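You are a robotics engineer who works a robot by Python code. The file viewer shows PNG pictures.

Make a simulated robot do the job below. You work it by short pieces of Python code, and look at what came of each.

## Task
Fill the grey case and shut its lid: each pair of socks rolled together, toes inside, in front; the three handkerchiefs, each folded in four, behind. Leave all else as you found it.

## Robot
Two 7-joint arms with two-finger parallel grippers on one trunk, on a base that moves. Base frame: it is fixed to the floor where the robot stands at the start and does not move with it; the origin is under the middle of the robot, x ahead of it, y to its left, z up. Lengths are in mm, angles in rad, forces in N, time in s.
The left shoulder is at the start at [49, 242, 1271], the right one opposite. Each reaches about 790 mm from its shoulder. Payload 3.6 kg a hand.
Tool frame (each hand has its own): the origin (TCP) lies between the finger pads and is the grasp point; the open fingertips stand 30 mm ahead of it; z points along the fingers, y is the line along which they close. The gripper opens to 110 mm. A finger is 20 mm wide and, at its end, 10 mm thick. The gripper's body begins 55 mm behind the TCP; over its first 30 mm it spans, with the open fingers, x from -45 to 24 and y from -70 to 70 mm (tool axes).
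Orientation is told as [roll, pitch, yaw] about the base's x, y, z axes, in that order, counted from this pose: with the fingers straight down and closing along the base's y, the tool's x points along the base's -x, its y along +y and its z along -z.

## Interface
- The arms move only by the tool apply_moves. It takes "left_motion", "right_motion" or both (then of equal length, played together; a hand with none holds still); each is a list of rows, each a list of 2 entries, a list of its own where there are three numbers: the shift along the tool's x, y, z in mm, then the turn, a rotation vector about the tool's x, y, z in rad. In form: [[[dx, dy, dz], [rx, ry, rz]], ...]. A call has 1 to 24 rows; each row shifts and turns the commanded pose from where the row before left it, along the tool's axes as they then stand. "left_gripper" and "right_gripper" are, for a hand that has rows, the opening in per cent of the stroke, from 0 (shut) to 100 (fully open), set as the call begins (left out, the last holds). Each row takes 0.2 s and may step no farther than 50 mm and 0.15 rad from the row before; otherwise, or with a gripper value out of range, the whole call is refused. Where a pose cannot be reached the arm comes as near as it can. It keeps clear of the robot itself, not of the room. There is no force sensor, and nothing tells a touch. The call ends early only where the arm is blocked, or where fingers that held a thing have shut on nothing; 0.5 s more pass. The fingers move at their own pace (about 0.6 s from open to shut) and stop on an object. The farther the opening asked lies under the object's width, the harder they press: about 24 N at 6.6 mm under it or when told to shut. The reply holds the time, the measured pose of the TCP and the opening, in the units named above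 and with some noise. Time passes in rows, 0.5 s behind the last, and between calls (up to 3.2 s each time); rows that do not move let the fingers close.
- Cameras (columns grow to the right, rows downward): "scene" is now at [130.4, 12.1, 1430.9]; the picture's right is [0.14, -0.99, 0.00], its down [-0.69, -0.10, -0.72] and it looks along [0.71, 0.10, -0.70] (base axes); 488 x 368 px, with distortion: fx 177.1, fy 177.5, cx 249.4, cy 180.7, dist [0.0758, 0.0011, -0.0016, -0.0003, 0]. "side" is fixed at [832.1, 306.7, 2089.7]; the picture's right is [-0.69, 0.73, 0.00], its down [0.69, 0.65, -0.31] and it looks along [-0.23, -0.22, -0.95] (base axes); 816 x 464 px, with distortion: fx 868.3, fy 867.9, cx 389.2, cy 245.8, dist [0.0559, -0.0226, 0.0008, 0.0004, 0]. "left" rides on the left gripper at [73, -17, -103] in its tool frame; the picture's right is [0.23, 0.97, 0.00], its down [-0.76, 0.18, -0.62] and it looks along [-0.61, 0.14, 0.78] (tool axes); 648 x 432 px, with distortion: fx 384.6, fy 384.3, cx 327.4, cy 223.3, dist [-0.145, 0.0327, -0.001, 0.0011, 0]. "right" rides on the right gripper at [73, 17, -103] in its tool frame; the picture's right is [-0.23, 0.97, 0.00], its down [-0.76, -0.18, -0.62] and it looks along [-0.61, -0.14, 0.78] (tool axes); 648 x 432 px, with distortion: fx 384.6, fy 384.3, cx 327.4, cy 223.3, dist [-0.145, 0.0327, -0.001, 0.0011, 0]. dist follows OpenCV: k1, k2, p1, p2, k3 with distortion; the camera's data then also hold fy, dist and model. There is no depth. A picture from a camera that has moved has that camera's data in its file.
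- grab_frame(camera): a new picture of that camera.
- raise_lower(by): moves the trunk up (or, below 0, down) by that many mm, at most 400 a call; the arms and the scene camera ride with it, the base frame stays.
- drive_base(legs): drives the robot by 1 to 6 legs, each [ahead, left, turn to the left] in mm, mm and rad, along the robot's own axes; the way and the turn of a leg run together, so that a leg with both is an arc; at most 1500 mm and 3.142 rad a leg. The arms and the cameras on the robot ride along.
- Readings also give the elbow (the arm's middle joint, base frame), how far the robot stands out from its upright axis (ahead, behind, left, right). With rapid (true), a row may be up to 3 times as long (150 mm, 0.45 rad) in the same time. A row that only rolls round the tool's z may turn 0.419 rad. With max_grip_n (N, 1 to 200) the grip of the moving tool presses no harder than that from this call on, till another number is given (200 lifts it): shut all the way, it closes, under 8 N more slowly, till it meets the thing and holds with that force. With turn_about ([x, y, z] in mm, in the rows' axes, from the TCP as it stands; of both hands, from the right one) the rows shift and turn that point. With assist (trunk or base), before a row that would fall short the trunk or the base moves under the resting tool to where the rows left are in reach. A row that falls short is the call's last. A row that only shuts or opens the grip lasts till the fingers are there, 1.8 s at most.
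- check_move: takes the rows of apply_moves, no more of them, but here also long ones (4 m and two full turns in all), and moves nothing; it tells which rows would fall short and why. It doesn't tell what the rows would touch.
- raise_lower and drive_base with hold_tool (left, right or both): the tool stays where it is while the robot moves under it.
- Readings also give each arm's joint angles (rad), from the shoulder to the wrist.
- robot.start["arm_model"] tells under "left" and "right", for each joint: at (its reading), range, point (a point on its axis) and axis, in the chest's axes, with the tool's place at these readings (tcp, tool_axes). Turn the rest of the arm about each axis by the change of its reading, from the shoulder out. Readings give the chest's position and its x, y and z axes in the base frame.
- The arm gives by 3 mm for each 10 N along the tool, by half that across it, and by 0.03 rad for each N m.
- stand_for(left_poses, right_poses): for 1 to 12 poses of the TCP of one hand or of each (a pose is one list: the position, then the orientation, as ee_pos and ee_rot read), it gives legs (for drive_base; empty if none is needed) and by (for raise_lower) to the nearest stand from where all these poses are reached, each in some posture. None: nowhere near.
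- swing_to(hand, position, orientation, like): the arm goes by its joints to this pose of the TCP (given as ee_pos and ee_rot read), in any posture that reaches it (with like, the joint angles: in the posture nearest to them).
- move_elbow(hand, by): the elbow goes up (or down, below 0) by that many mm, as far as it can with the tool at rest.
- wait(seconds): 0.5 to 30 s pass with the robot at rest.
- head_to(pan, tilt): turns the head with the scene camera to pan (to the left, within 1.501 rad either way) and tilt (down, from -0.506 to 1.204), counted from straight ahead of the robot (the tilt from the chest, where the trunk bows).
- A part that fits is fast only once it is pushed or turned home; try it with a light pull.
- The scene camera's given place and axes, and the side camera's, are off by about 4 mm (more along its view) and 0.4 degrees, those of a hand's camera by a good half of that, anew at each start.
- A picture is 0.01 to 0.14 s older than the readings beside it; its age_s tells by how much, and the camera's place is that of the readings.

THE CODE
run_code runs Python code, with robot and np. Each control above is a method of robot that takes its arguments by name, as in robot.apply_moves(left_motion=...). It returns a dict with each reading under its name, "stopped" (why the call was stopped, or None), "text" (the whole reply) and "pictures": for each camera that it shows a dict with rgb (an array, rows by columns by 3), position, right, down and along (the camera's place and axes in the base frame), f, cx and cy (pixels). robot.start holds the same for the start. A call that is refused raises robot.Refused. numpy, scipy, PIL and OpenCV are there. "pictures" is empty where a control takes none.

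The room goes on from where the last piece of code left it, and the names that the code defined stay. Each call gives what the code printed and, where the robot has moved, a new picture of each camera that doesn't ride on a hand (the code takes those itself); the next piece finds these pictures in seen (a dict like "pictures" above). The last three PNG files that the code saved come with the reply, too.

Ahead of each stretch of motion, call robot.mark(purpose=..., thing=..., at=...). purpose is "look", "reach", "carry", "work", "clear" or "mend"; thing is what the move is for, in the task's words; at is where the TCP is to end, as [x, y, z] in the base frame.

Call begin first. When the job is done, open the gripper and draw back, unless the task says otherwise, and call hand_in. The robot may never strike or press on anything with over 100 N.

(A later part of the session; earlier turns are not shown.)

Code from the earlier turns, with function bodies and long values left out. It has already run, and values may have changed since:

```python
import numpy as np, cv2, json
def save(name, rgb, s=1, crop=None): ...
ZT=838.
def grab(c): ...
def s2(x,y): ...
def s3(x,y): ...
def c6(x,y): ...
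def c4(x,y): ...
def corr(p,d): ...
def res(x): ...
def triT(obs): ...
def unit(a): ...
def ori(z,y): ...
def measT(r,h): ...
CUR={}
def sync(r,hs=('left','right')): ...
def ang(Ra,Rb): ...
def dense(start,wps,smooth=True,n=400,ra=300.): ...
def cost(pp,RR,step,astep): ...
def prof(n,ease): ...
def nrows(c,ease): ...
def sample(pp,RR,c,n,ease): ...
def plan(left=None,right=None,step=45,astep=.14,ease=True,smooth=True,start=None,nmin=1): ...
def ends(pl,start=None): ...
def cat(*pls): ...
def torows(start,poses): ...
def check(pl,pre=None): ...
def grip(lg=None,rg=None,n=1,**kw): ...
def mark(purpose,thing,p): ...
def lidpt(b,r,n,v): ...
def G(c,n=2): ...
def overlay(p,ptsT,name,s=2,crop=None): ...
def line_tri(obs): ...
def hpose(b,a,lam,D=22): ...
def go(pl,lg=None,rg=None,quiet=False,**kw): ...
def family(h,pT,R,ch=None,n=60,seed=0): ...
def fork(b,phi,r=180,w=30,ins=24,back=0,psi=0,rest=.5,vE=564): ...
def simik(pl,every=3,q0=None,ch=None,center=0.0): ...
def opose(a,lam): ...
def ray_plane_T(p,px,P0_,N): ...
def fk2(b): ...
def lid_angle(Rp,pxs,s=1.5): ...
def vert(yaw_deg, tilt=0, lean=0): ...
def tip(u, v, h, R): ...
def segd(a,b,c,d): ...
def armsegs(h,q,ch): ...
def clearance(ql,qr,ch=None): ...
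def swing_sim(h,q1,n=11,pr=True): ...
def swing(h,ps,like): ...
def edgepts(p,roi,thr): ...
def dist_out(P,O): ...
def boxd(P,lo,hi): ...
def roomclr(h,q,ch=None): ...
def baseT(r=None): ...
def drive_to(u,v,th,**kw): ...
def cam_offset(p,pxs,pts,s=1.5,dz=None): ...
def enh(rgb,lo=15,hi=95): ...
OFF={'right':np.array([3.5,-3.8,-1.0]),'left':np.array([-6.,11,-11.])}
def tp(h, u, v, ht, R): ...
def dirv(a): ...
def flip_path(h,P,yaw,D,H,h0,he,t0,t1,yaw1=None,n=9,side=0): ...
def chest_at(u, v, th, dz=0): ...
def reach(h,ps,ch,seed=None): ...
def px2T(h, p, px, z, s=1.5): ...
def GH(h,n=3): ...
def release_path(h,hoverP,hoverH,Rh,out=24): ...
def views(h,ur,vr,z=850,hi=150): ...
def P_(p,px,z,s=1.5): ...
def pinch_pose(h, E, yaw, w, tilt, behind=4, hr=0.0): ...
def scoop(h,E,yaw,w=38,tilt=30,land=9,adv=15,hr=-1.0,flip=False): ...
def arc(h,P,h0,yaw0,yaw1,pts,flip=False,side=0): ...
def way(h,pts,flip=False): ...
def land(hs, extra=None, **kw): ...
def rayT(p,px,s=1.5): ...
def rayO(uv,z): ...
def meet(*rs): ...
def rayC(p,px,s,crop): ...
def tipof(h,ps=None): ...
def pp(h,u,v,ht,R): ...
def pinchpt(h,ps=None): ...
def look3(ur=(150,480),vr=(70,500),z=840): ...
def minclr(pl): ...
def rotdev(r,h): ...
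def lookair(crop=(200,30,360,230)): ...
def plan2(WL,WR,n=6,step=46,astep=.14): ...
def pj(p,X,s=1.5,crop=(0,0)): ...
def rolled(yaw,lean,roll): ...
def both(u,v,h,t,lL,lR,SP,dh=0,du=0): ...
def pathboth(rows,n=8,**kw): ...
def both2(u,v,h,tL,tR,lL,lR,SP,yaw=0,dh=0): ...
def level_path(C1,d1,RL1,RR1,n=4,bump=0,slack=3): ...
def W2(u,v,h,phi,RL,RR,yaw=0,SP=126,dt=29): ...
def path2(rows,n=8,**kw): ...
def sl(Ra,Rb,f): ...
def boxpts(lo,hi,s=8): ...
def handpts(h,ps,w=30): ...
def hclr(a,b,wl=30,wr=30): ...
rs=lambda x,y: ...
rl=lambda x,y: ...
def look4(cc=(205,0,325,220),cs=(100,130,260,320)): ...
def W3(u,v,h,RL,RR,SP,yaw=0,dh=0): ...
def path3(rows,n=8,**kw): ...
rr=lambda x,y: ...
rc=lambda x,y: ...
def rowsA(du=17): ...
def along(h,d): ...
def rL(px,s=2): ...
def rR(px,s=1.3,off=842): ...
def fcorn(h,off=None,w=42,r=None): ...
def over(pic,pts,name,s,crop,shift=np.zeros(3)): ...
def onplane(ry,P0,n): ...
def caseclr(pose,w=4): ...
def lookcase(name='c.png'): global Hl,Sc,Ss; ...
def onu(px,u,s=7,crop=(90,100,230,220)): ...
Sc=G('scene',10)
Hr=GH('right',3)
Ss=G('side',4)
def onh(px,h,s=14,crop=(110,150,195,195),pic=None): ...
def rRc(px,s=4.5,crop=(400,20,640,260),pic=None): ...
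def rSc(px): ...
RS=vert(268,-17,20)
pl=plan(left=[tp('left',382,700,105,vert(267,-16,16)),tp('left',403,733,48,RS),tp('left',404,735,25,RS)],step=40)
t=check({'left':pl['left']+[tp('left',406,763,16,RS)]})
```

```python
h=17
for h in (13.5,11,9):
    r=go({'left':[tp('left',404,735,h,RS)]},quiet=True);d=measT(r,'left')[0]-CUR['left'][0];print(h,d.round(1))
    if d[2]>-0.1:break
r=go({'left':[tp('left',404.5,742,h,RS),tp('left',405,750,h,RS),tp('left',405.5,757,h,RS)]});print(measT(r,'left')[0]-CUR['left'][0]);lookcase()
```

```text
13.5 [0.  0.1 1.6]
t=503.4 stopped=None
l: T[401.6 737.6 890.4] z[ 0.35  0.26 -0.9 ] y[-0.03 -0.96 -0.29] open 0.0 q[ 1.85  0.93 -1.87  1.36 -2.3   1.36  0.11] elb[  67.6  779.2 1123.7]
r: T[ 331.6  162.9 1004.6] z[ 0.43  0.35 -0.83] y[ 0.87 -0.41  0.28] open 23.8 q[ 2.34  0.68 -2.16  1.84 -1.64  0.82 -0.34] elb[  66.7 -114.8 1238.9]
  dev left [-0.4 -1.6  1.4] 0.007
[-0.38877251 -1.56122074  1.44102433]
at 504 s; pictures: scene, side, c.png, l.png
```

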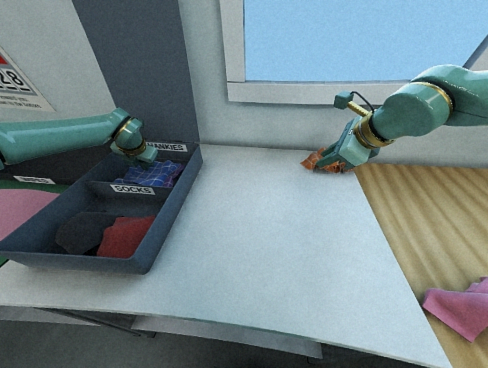

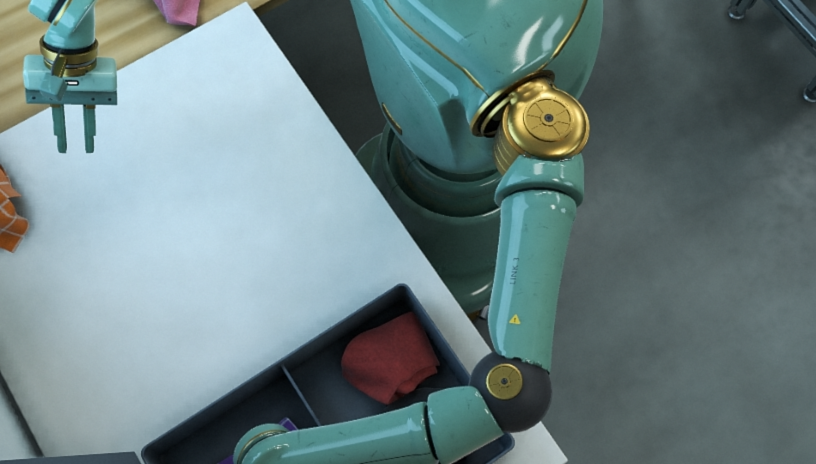

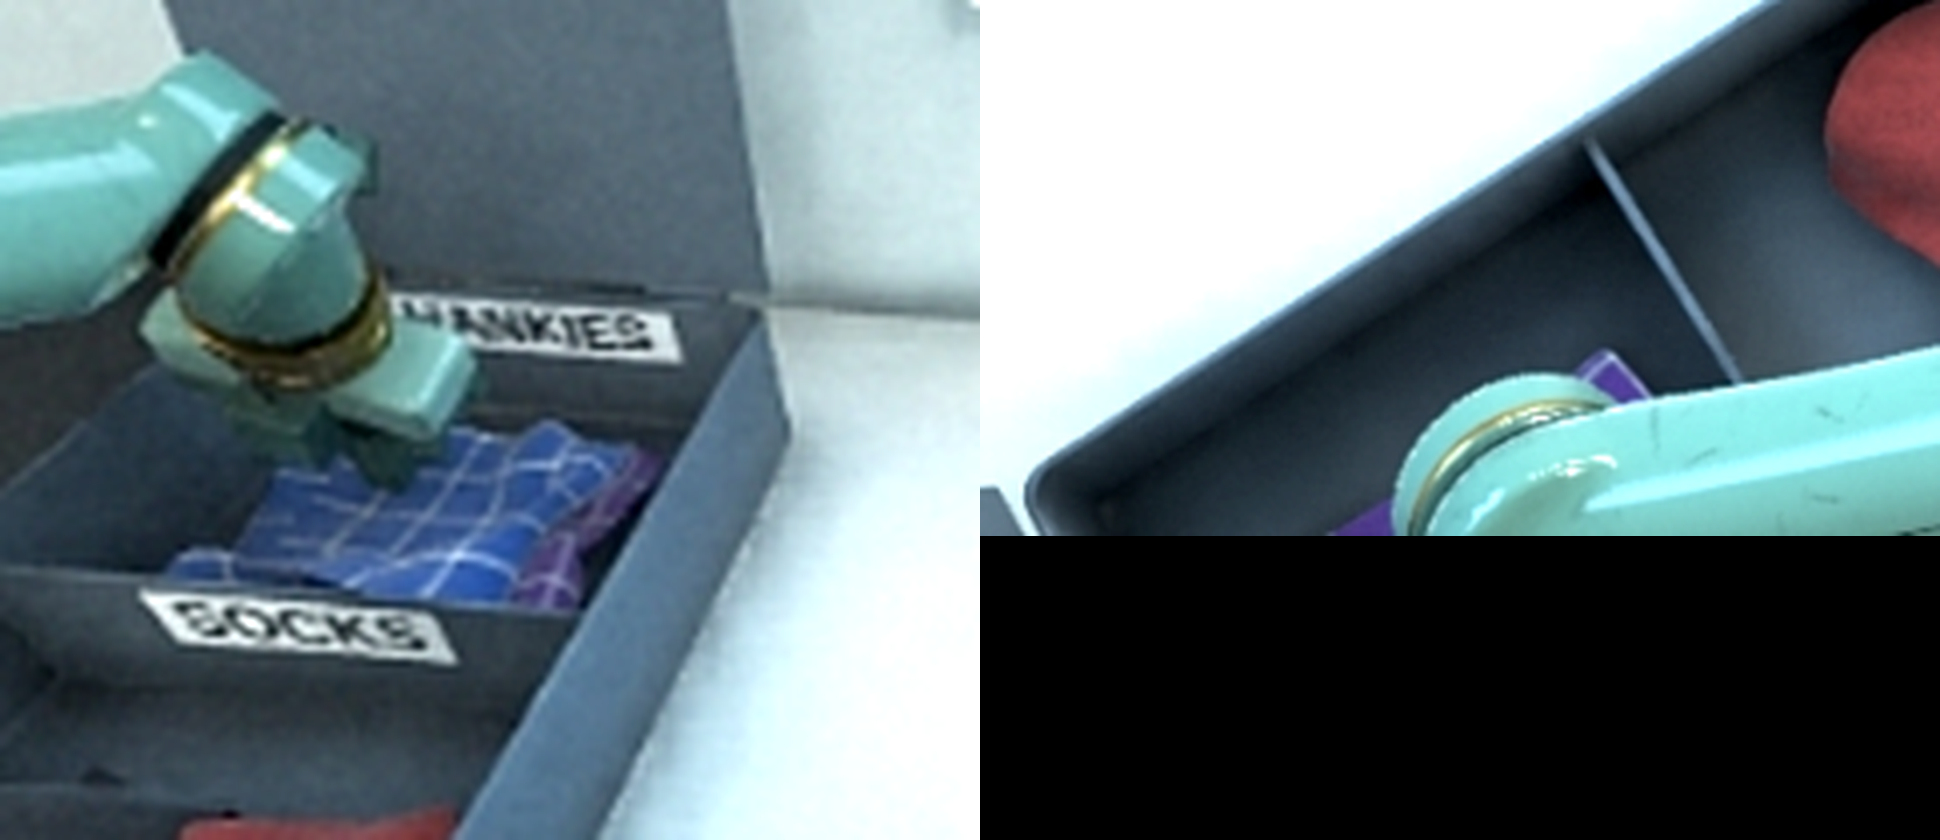

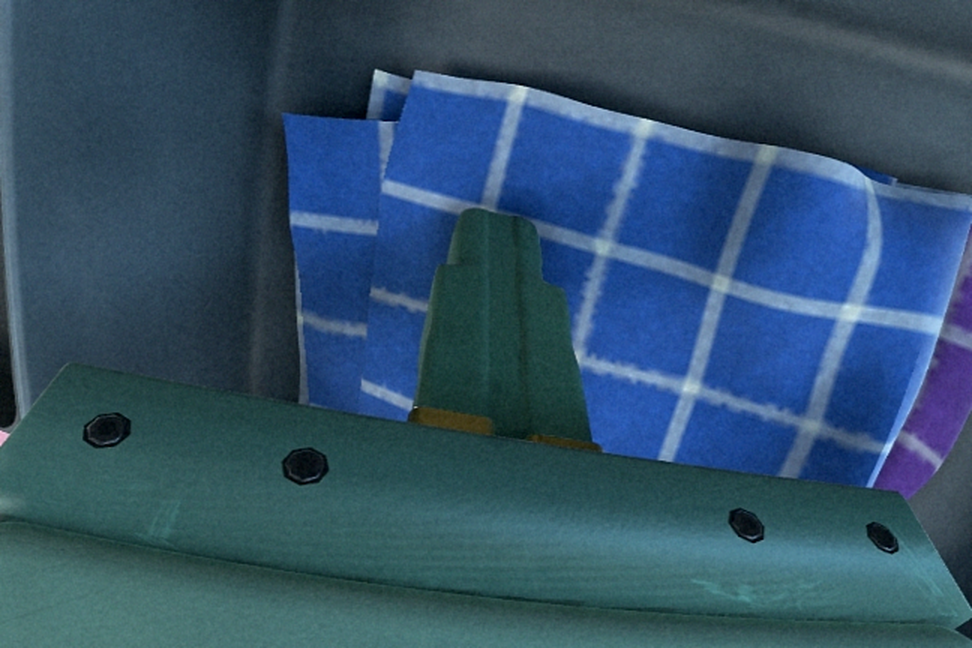

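```python
cr=(190,100,390,270)
def rS0(px):return rayC(Sc,px,6,cr)
for n,a,b,c in [('flat corner',(205,93),(125,925),(664,378)),('flap corner',(236,533),(194,408),(783,412)),('flap e1',(352,440),(78,432),(777,366)),('flap e2',(365,637),(88,298),(830,400))]:
    print(n,meet(rRc(a),rSc(b),rS0(c)),meet(rSc(b),rS0(c)))
for n,a,c in [('x11',(487,545),(831,354)),('x12',(625,680),(883,342)),('x21',(635,410),(822,310)),('e2b',(490,775),(888,388)),('loop',(450,850),(880,435)),('loopL',(345,720),(835,425))]:
    print(n,meet(rRc(a),rS0(c)))
print(rRc((300,440)),P_(Hr,((400+295/4.5),(20+440/4.5)),ZT+6,1)+OFF['right'])
for px in [(325,620),(345,720),(400,820)]:print(P_(Hr,((400+px[0]/4.5),(20+px[1]/4.5)),ZT+4,1)+OFF['right'])
```

```text
flat corner (array([512.1, 184.9,  -0.8]), [2.4, 2.8, 1.7]) (array([510.6, 187. ,   1.5]), [1.7, 1.7])
flap corner (array([457.7, 122.5,  23.1]), [2.6, 1.0, 2.1]) (array([456.5, 124.8,  24.7]), [0.5, 0.5])
flap e1 (array([471.7, 128.9,  45.8]), [3.9, 1.4, 3.2]) (array([470.3, 132.2,  48.1]), [0.6, 0.6])
flap e2 (array([463.1,  97.5,  30.1]), [3.4, 2.4, 1.6]) (array([461.6, 100.1,  31.4]), [0.5, 0.5])
x11 (array([478.6, 101.1,  52.4]), [1.1, 1.1])
x12 (array([481.9,  73.6,  60.8]), [1.8, 1.8])
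x21 (array([503.1, 106.6,  66.2]), [0.5, 0.5])
e2b (array([465. ,  67.5,  40.7]), [2.1, 2.1])
loop (array([4.72e+02, 5.04e+01, 3.00e-01]), [8.5, 8.5])
loopL (array([463. ,  84.5,  11.7]), [5.9, 5.9])
(array([ 326.53900783,  174.22024771, 1129.4       ]), array([ 0.48329231, -0.15567069, -0.8615075 ])) [486.37207554 123.02245435 843.        ]
[473.53896735  92.86151841 841.        ]
[466.41093153  75.58774954 841.        ]
[465.22060281  53.56392608 841.        ]
at 504 s; pictures: none, as the robot has not moved
```

```python
RO=vert(-25,62,0);yO=RO[:,1];dO=np.r_[dirv(-25),0]
def lowtip(P,w,R=RO):   # pose from the lower finger's inner tip edge
    C=np.array(P,float)+R[:,1]*w/2;return tp('right',*C,R)
LW=np.array([478,109,13.])
pre=lowtip(LW-dO*42+[0,0,9],62)
WL=[tp('left',402,754,40,RS),tp('left',378,700,125,vert(262,-12,18)),tp('left',345,570,190,vert(225,-4,34)),tp('left',330,455,200,vert(188,0,62))]
pl=plan(left=WL,right=[tp('right',395,155,105,vert(-25,42,14)),pre],step=42)
check(pl);simik(pl,3)
print([min(v for v in caseclr(a,10).values() if v is not None) for a in pl['left']])
print([hclr(a,b,10,62)[0] for a,b in zip(pl['left'],pl['right'])],[round(handpts('right',b,62)[:,2].min()-ZT) for b in pl['right']])
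```

```text
check: every row is in reach
l 0 [399. 737. 913.] [ 1.9   0.94 -1.87  1.38 -2.29  1.41  0.07] err 0.0 0.0 elb [  63.  782. 1134.]
l 3 [ 373.  679. 1007.] [ 2.11  0.97 -1.83  1.55 -2.18  1.62 -0.08] err 0.0 0.0 elb [  49.  788. 1174.]
l 6 [ 349.  616. 1050.] [ 2.12  1.05 -1.7   1.72 -2.    1.5  -0.27] err 0.0 0.0 elb [  29.  803. 1174.]
l 9 [ 338.  559. 1063.] [ 2.03  1.07 -1.58  1.77 -1.74  1.3  -0.51] err 0.0 0.0 elb [  28.  807. 1160.]
l 12 [ 334.  508. 1063.] [ 1.85  1.04 -1.45  1.7  -1.37  1.14 -0.89] err 0.0 0.0 elb [  40.  801. 1134.]
l 15 [ 333.  471. 1063.] [ 1.7   0.94 -1.35  1.56 -1.1   1.18 -1.31] err 0.0 0.0 elb [  63.  782. 1108.]
r 0 [ 335.  163. 1003.] [ 2.35  0.66 -2.18  1.84 -1.69  0.82 -0.3 ] err 0.0 0.0 elb [  69. -109. 1243.]
r 3 [346. 163. 992.] [ 2.39  0.55 -2.27  1.86 -1.96  0.84 -0.05] err 0.0 0.0 elb [  78.  -82. 1260.]
r 6 [361. 161. 976.] [ 2.38  0.43 -2.35  1.86 -2.22  0.93  0.15] err 0.0 0.0 elb [  93.  -49. 1266.]
r 9 [378. 159. 957.] [ 2.34  0.3  -2.41  1.81 -2.43  1.06  0.3 ] err 0.0 0.0 elb [ 110.  -11. 1260.]
r 12 [402. 148. 930.] [ 2.25  0.16 -2.5   1.7  -2.59  1.19  0.4 ] err 0.0 0.0 elb [ 129.   28. 1238.]
r 15 [426. 136. 902.] [ 2.12  0.08 -2.55  1.55 -2.7   1.32  0.4 ] err 0.0 0.0 elb [ 144.   51. 1199.]
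[37, 53, 67, 82, 99, 97, 94, 95, 97, 99, 101, 107, 116, 123, 114, 109]
[np.float64(434.9), np.float64(418.8), np.float64(400.2), np.float64(371.1), np.float64(350.6), np.float64(331.3), np.float64(313.2), np.float64(295.8), np.float64(282.9), np.float64(275.4), np.float64(252.0), np.float64(232.1), np.float64(217.1), np.float64(207.6), np.float64(203.6), np.float64(200.5)] [122, 117, 112, 106, 100, 94, 88, 81, 74, 67, 59, 49, 40, 29, 19, 13]
at 504 s; pictures: scene, side
```

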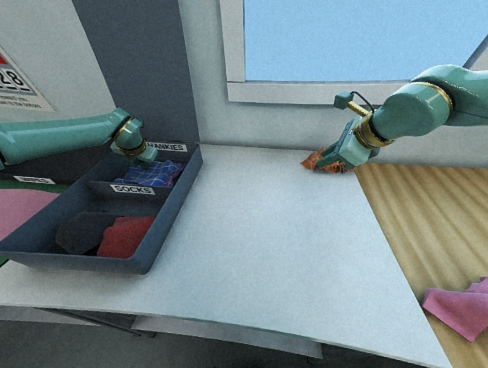

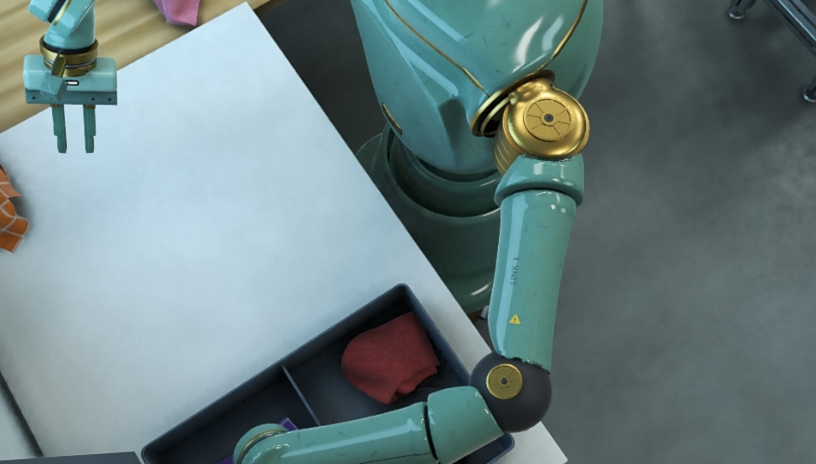

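```python
mark('reach','orange handkerchief: corner',[478,109,ZT+35])
r=go(pl,rg=62)
OFF['left']=np.array([-1,13,-11.5])
look4(cc=(280,125,400,205),cs=(0,120,130,280))
```

```text
t=507.1 stopped=None
l: T[ 333.6  471.4 1062.4] z[ 0.13 -0.88 -0.47] y[-0.99 -0.14 -0.  ] open 0.0 q[ 1.69  0.95 -1.33  1.57 -1.11  1.18 -1.3 ] elb[  63.4  783.3 1104.9]
r: T[424.  136.1 902.6] z[ 0.8  -0.37 -0.47] y[ 0.42 -0.2   0.88] open 61.7 q[ 2.1   0.12 -2.49  1.56 -2.75  1.38  0.35] elb[ 146.    41.7 1193.8]
at 507 s; pictures: scene, side, r.png, c.png, l.png
```

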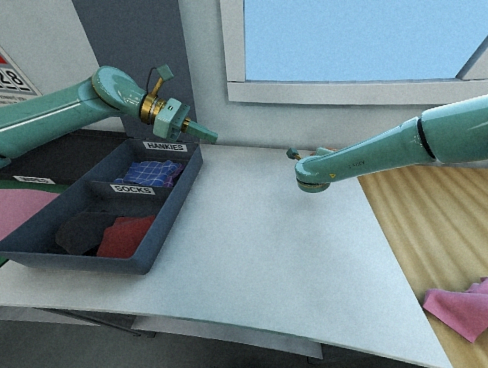

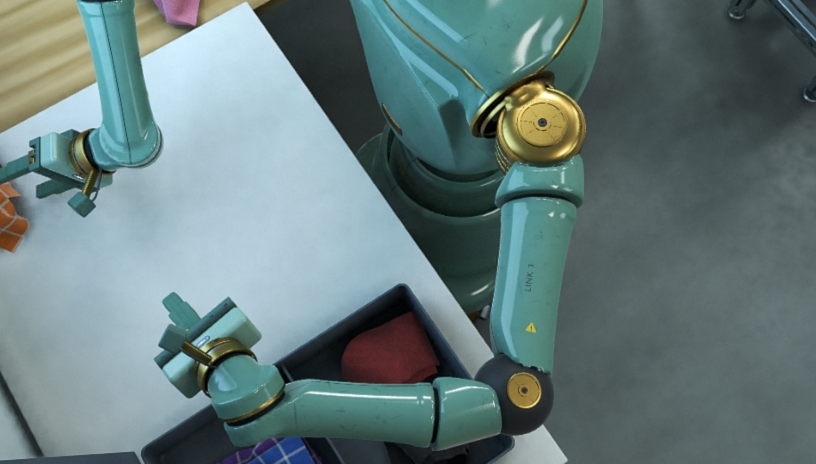

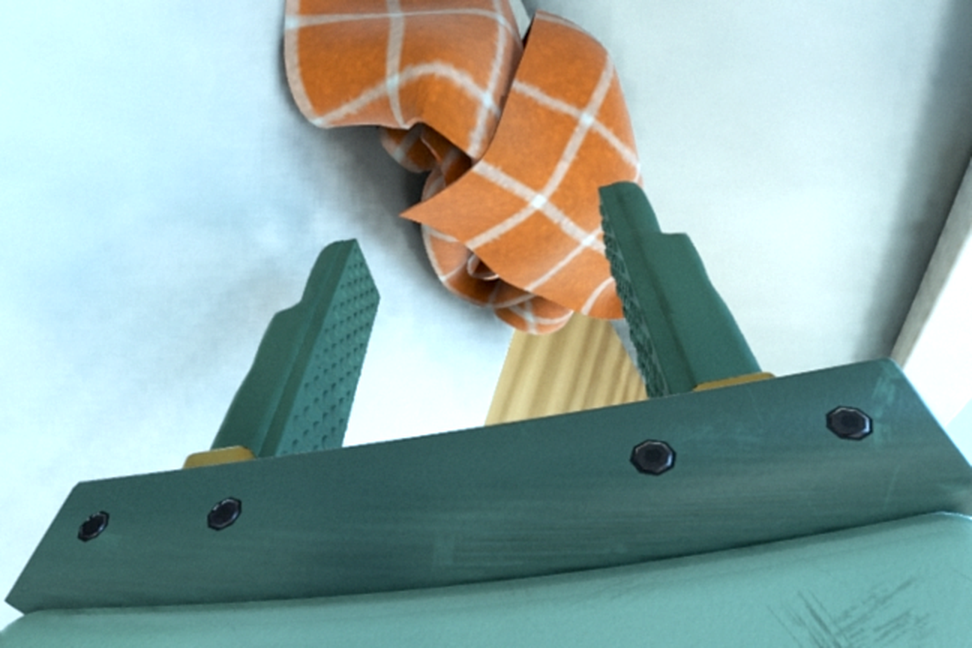

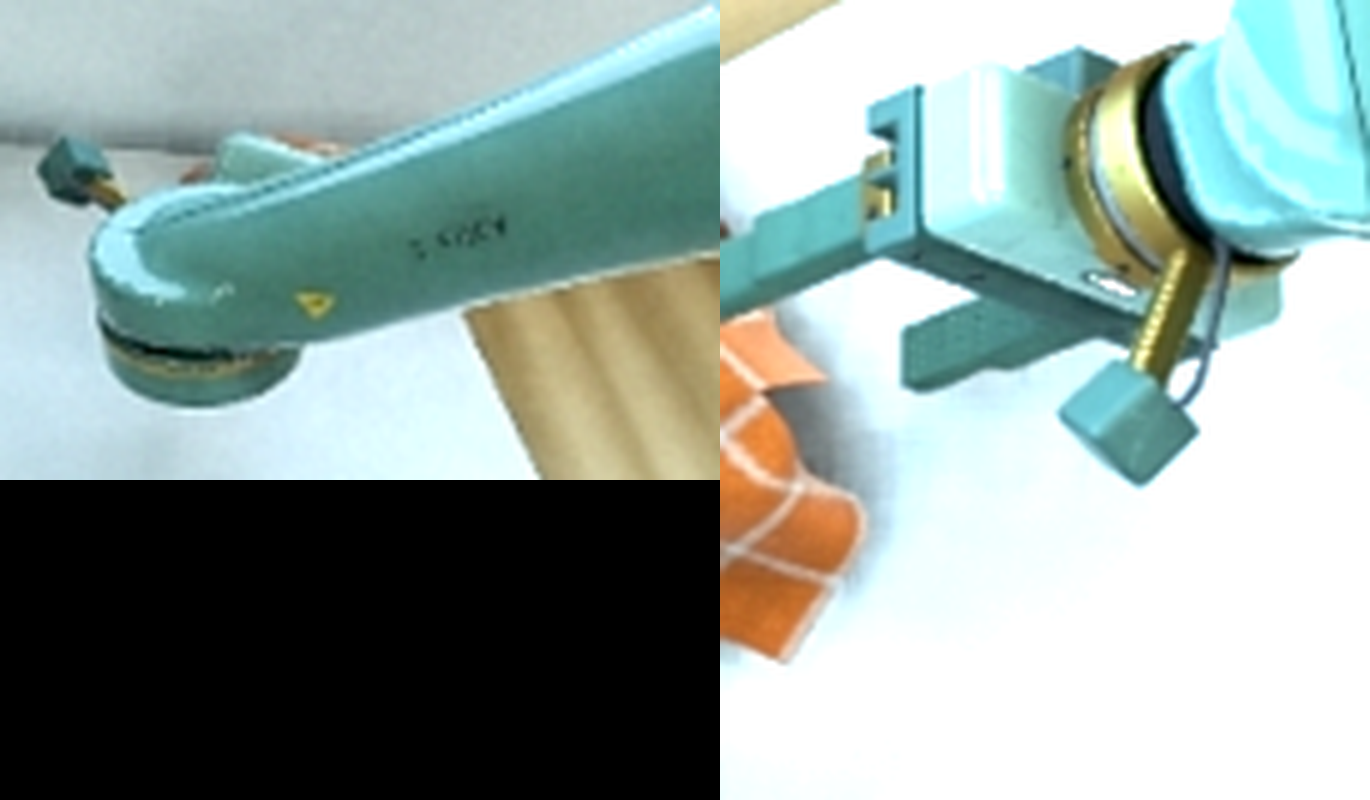

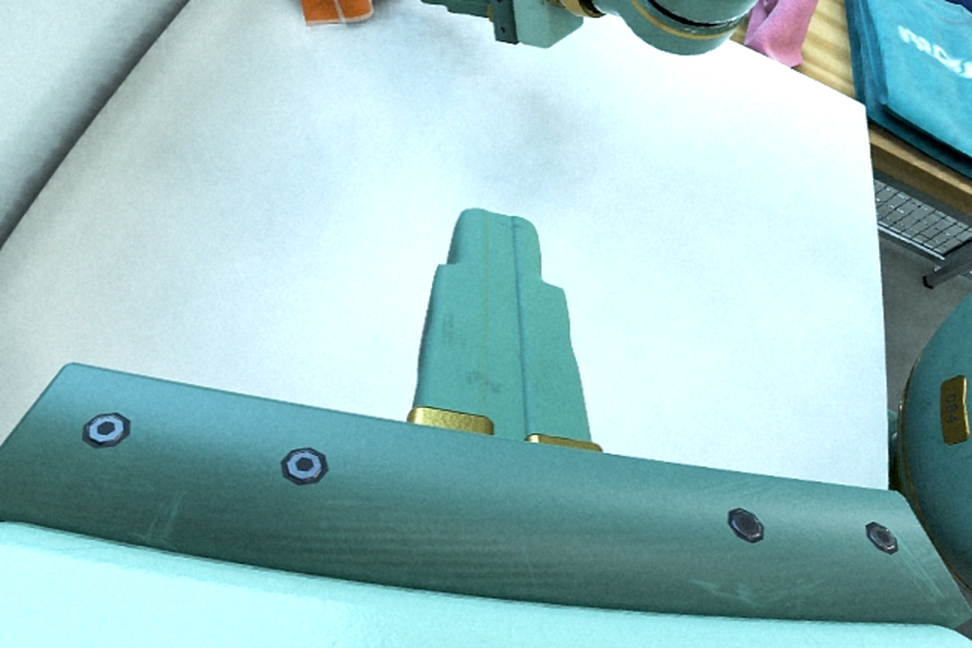

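```python
def rr2(x,y):
    o,d=rr(x,y);return o+OFF['right'],d
C,e=meet(rr2(401,215),rs(826,381));print('corner',C,e)
print('e1',meet(rr2(472,165),rs(764,391)))
print('fingerL',meet(rr2(356,240),rs(904,382)),'fingerR',meet(rr2(380,297),rs(903,328)))
F=fcorn('right',w=62);print([(k,(X-[0,0,ZT]).round(1)) for k,X in F.items() if k[0]==-1 and k[2]==0])
for px in [(425,200),(422,225),(440,280),(400,165),(382,135)]:print(px,(P_(Hr,px,ZT+4)+OFF['right']).round())
```

```text
corner [458.2 123.5  21.7] [0.0, 0.0]
e1 (array([471.2, 128.9,  43.2]), [0.1, 0.1])
fingerL (array([438.1, 141.4,  29.7]), [0.6, 0.6]) fingerR (array([431.1, 124.6,  28.3]), [0.8, 0.8])
[((-1, -1, 0), array([434.1, 118.3,  22.1])), ((-1, 1, 0), array([442.6, 136.4,  22.2]))]
(425, 200) [483.  97. 841.]
(422, 225) [475.  93. 841.]
(440, 280) [464.  73. 841.]
(400, 165) [484. 115. 841.]
(382, 135) [486. 127. 841.]
at 507 s; pictures: none, as the robot has not moved
```

```python
RO=vert(-25,64,0)
pl=plan(right=[lowtip((452,120,11.5),62,RO),lowtip((470,112,11),62,RO)],step=16)
t=check(pl);print([round(handpts('right',b,62)[:,2].min()-ZT) for b in pl['right']])
if 'every row' in t:
    r=go(pl)
    look4(cc=(280,125,400,205),cs=(0,120,130,280));save('r.png',enh(Hr['rgb'],10,200),4,(170,20,460,260))
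```

```text
check: every row is in reach
[8, 2, 2, 2]
t=508.3 stopped=None
l: T[ 333.1  471.4 1061.9] z[ 0.13 -0.87 -0.47] y[-0.99 -0.15 -0.  ] open 0.0 q[ 1.69  0.95 -1.33  1.58 -1.11  1.17 -1.3 ] elb[  62.2  784.2 1104.9]
r: T[452.4 121.  891.5] z[ 0.81 -0.38 -0.44] y[ 0.4  -0.19  0.9 ] open 61.7 q[ 2.03  0.13 -2.51  1.42 -2.78  1.31  0.34] elb[ 150.3   39.6 1171.9]
  dev right [-2.  -0.5  0.5] 0.005
at 508 s; pictures: scene, side, c.png, l.png, r.png
```

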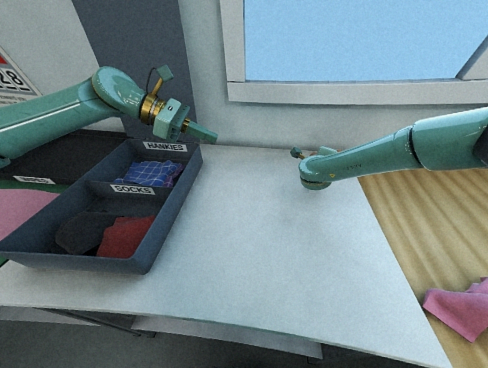

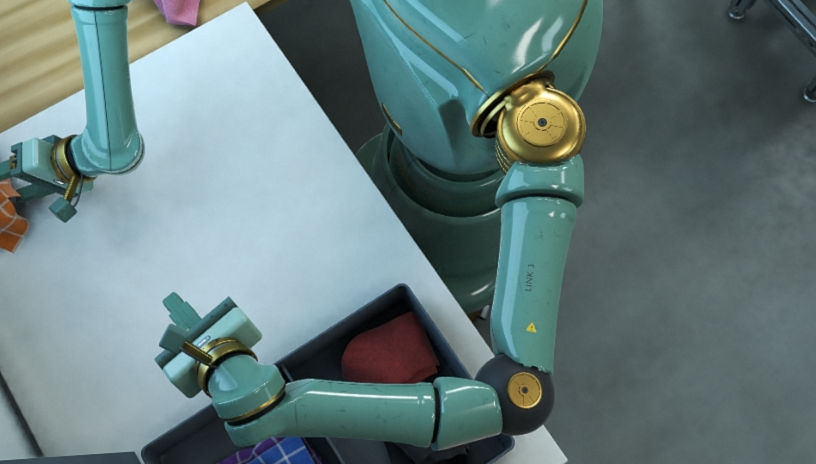

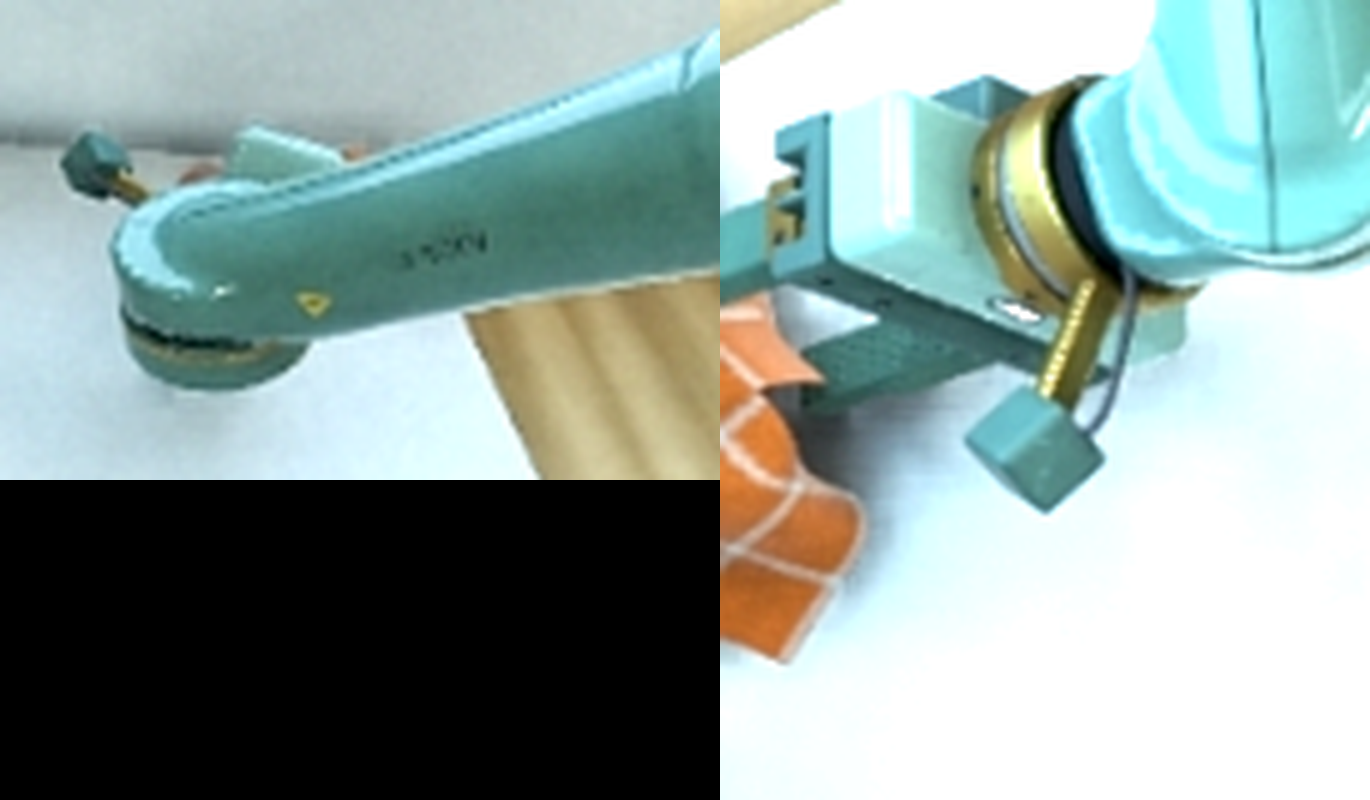

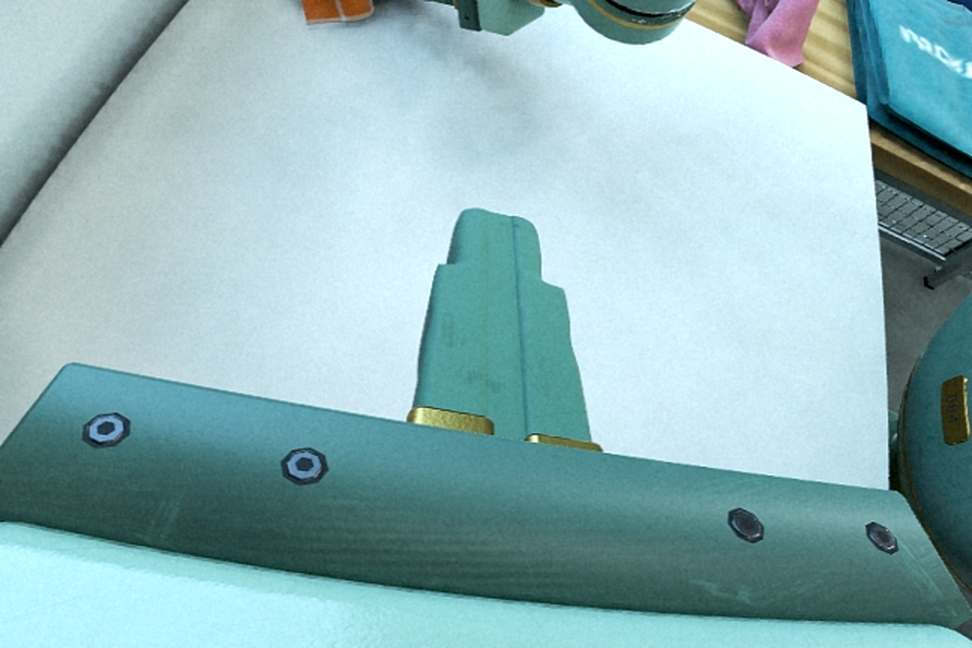

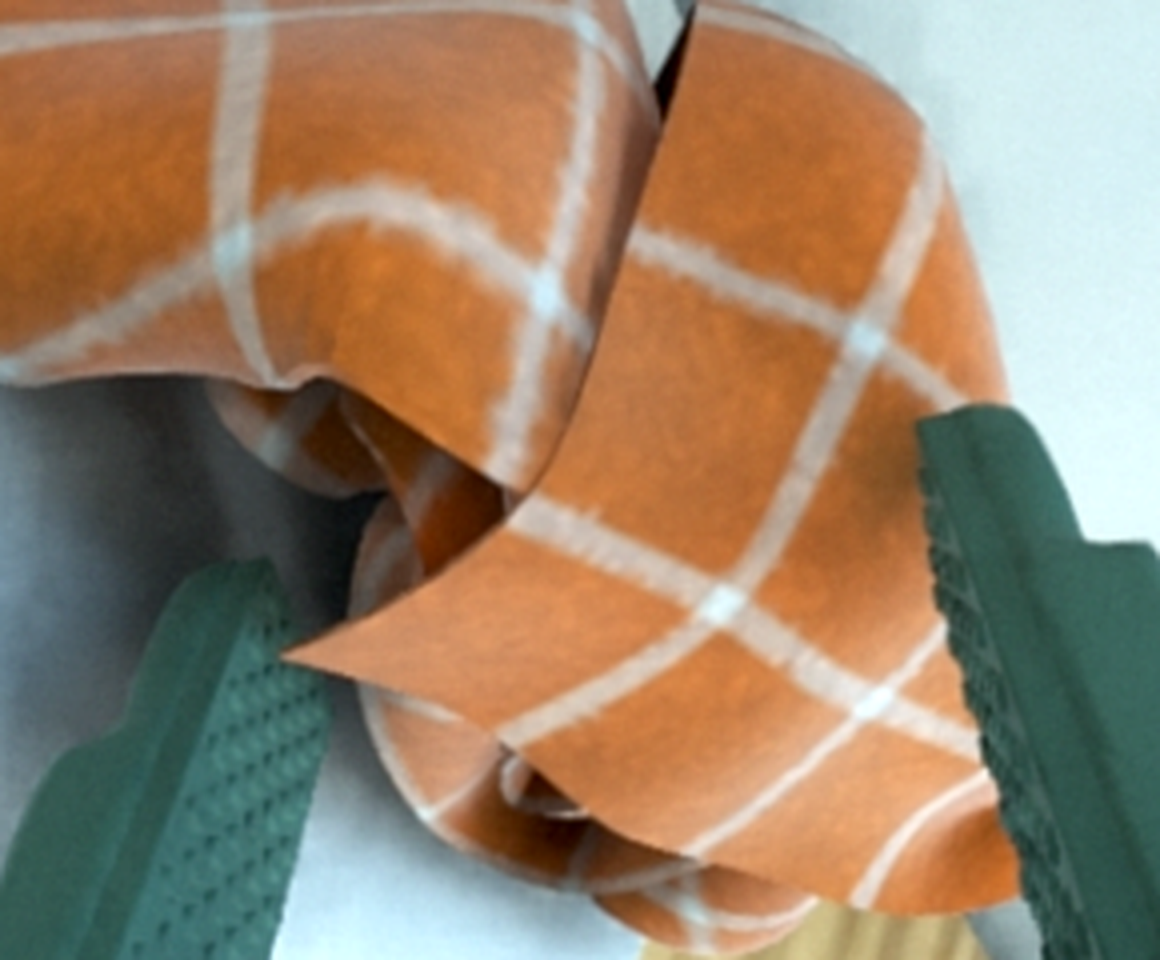

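```python
pl={'right':[lowtip((476,110.5,11),62,RO),lowtip((481,109,11.5),62,RO),lowtip((478,110,20),62,RO),lowtip((473,112,28),62,RO),lowtip((467,114,34),62,RO)]}
t=check(pl)
if 'every row' in t:
    r=go(pl)
    look4(cc=(280,125,400,205),cs=(0,120,130,280));save('r.png',enh(Hr['rgb'],10,200),4,(170,20,460,280))
```

```text
check: every row is in reach
t=509.9 stopped=None
l: T[ 333.1  471.3 1061.7] z[ 0.13 -0.87 -0.47] y[-0.99 -0.15 -0.  ] open 0.0 q[ 1.69  0.95 -1.33  1.58 -1.11  1.17 -1.3 ] elb[  62.2  784.2 1104.9]
r: T[449.4 123.1 914.2] z[ 0.81 -0.38 -0.44] y[ 0.4  -0.19  0.9 ] open 61.7 q[ 2.09  0.14 -2.49  1.47 -2.76  1.32  0.32] elb[ 145.9   36.4 1190.1]
  dev right [-2.  -0.3  0.2] 0.006
at 510 s; pictures: scene, side, c.png, l.png, r.png
```

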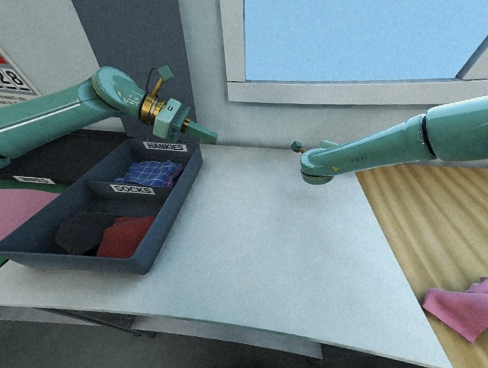

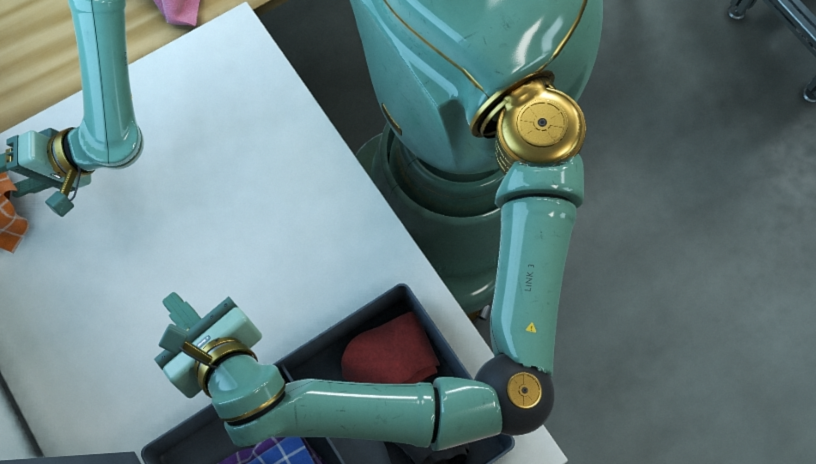

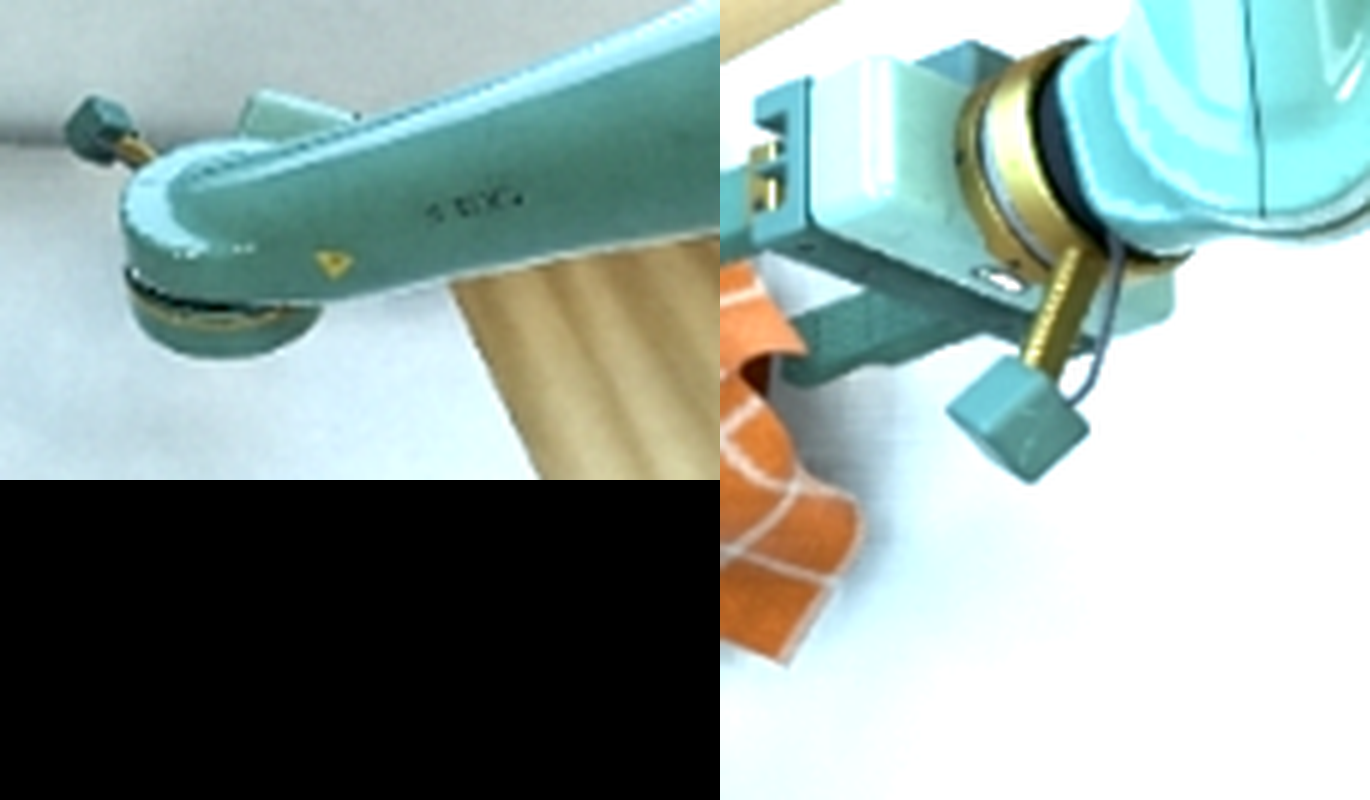

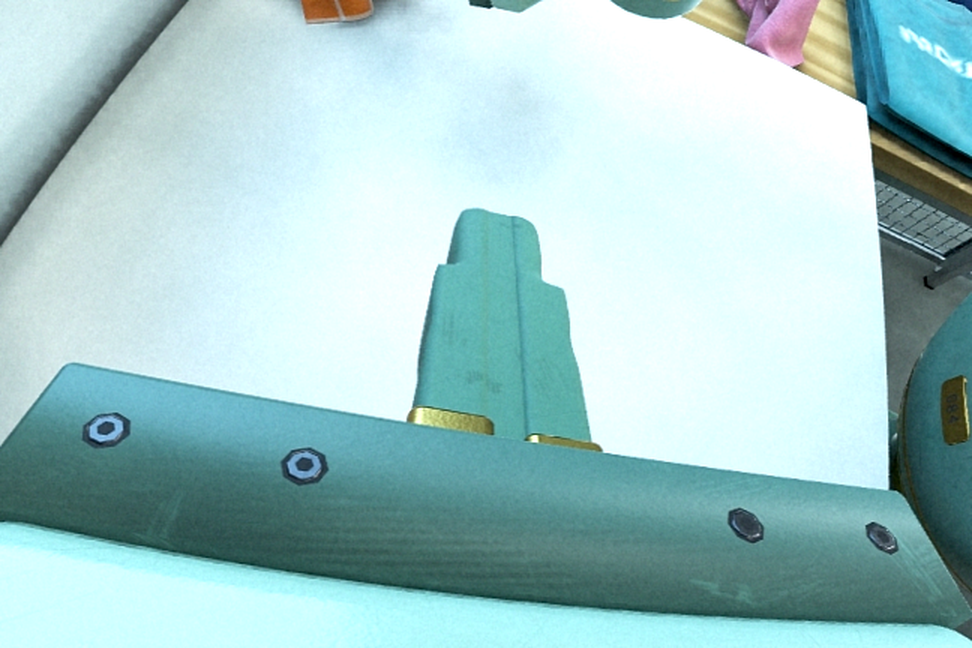

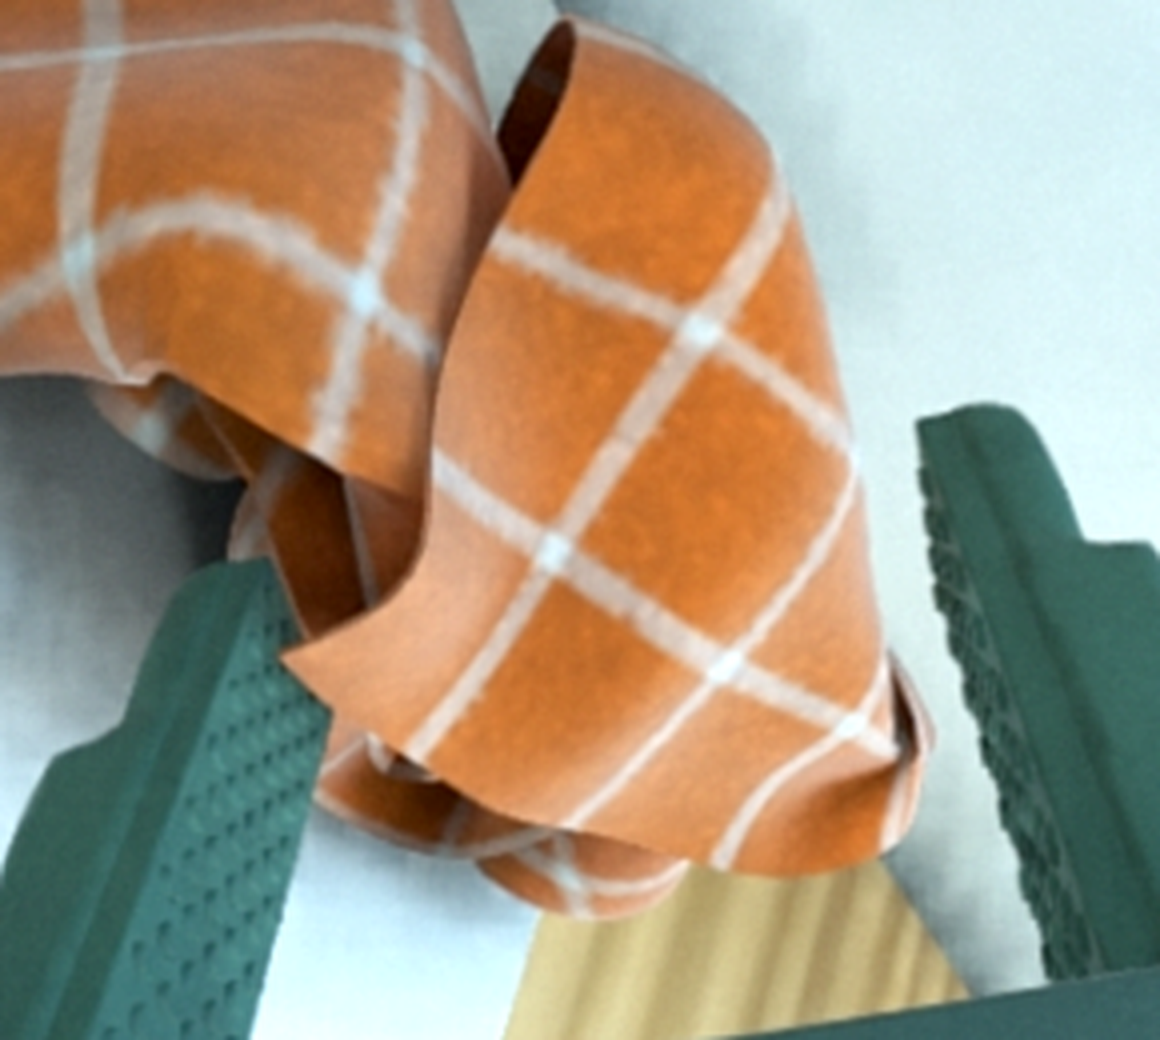

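```python
pl={'right':[lowtip((461,116,42),62,RO),lowtip((457,118,52),62,RO)]}
r=go(pl)
Hr=GH('right',2);save('r.png',enh(Hr['rgb'],10,200),4,(170,20,460,280))
Ss=G('side',3);save('s.png',enh(Ss['rgb'],5,200),8,(0,130,90,260))
```

```text
t=510.8 stopped=None
l: T[ 333.2  471.5 1061.7] z[ 0.13 -0.87 -0.47] y[-0.99 -0.15 -0.  ] open 0.0 q[ 1.69  0.95 -1.33  1.58 -1.11  1.17 -1.3 ] elb[  62.2  784.2 1104.9]
r: T[439.6 127.4 932.5] z[ 0.81 -0.38 -0.44] y[ 0.4  -0.19  0.9 ] open 61.7 q[ 2.15  0.14 -2.48  1.54 -2.74  1.36  0.3 ] elb[ 141.4   34.3 1206.1]
at 511 s; pictures: scene, side, r.png, s.png
```

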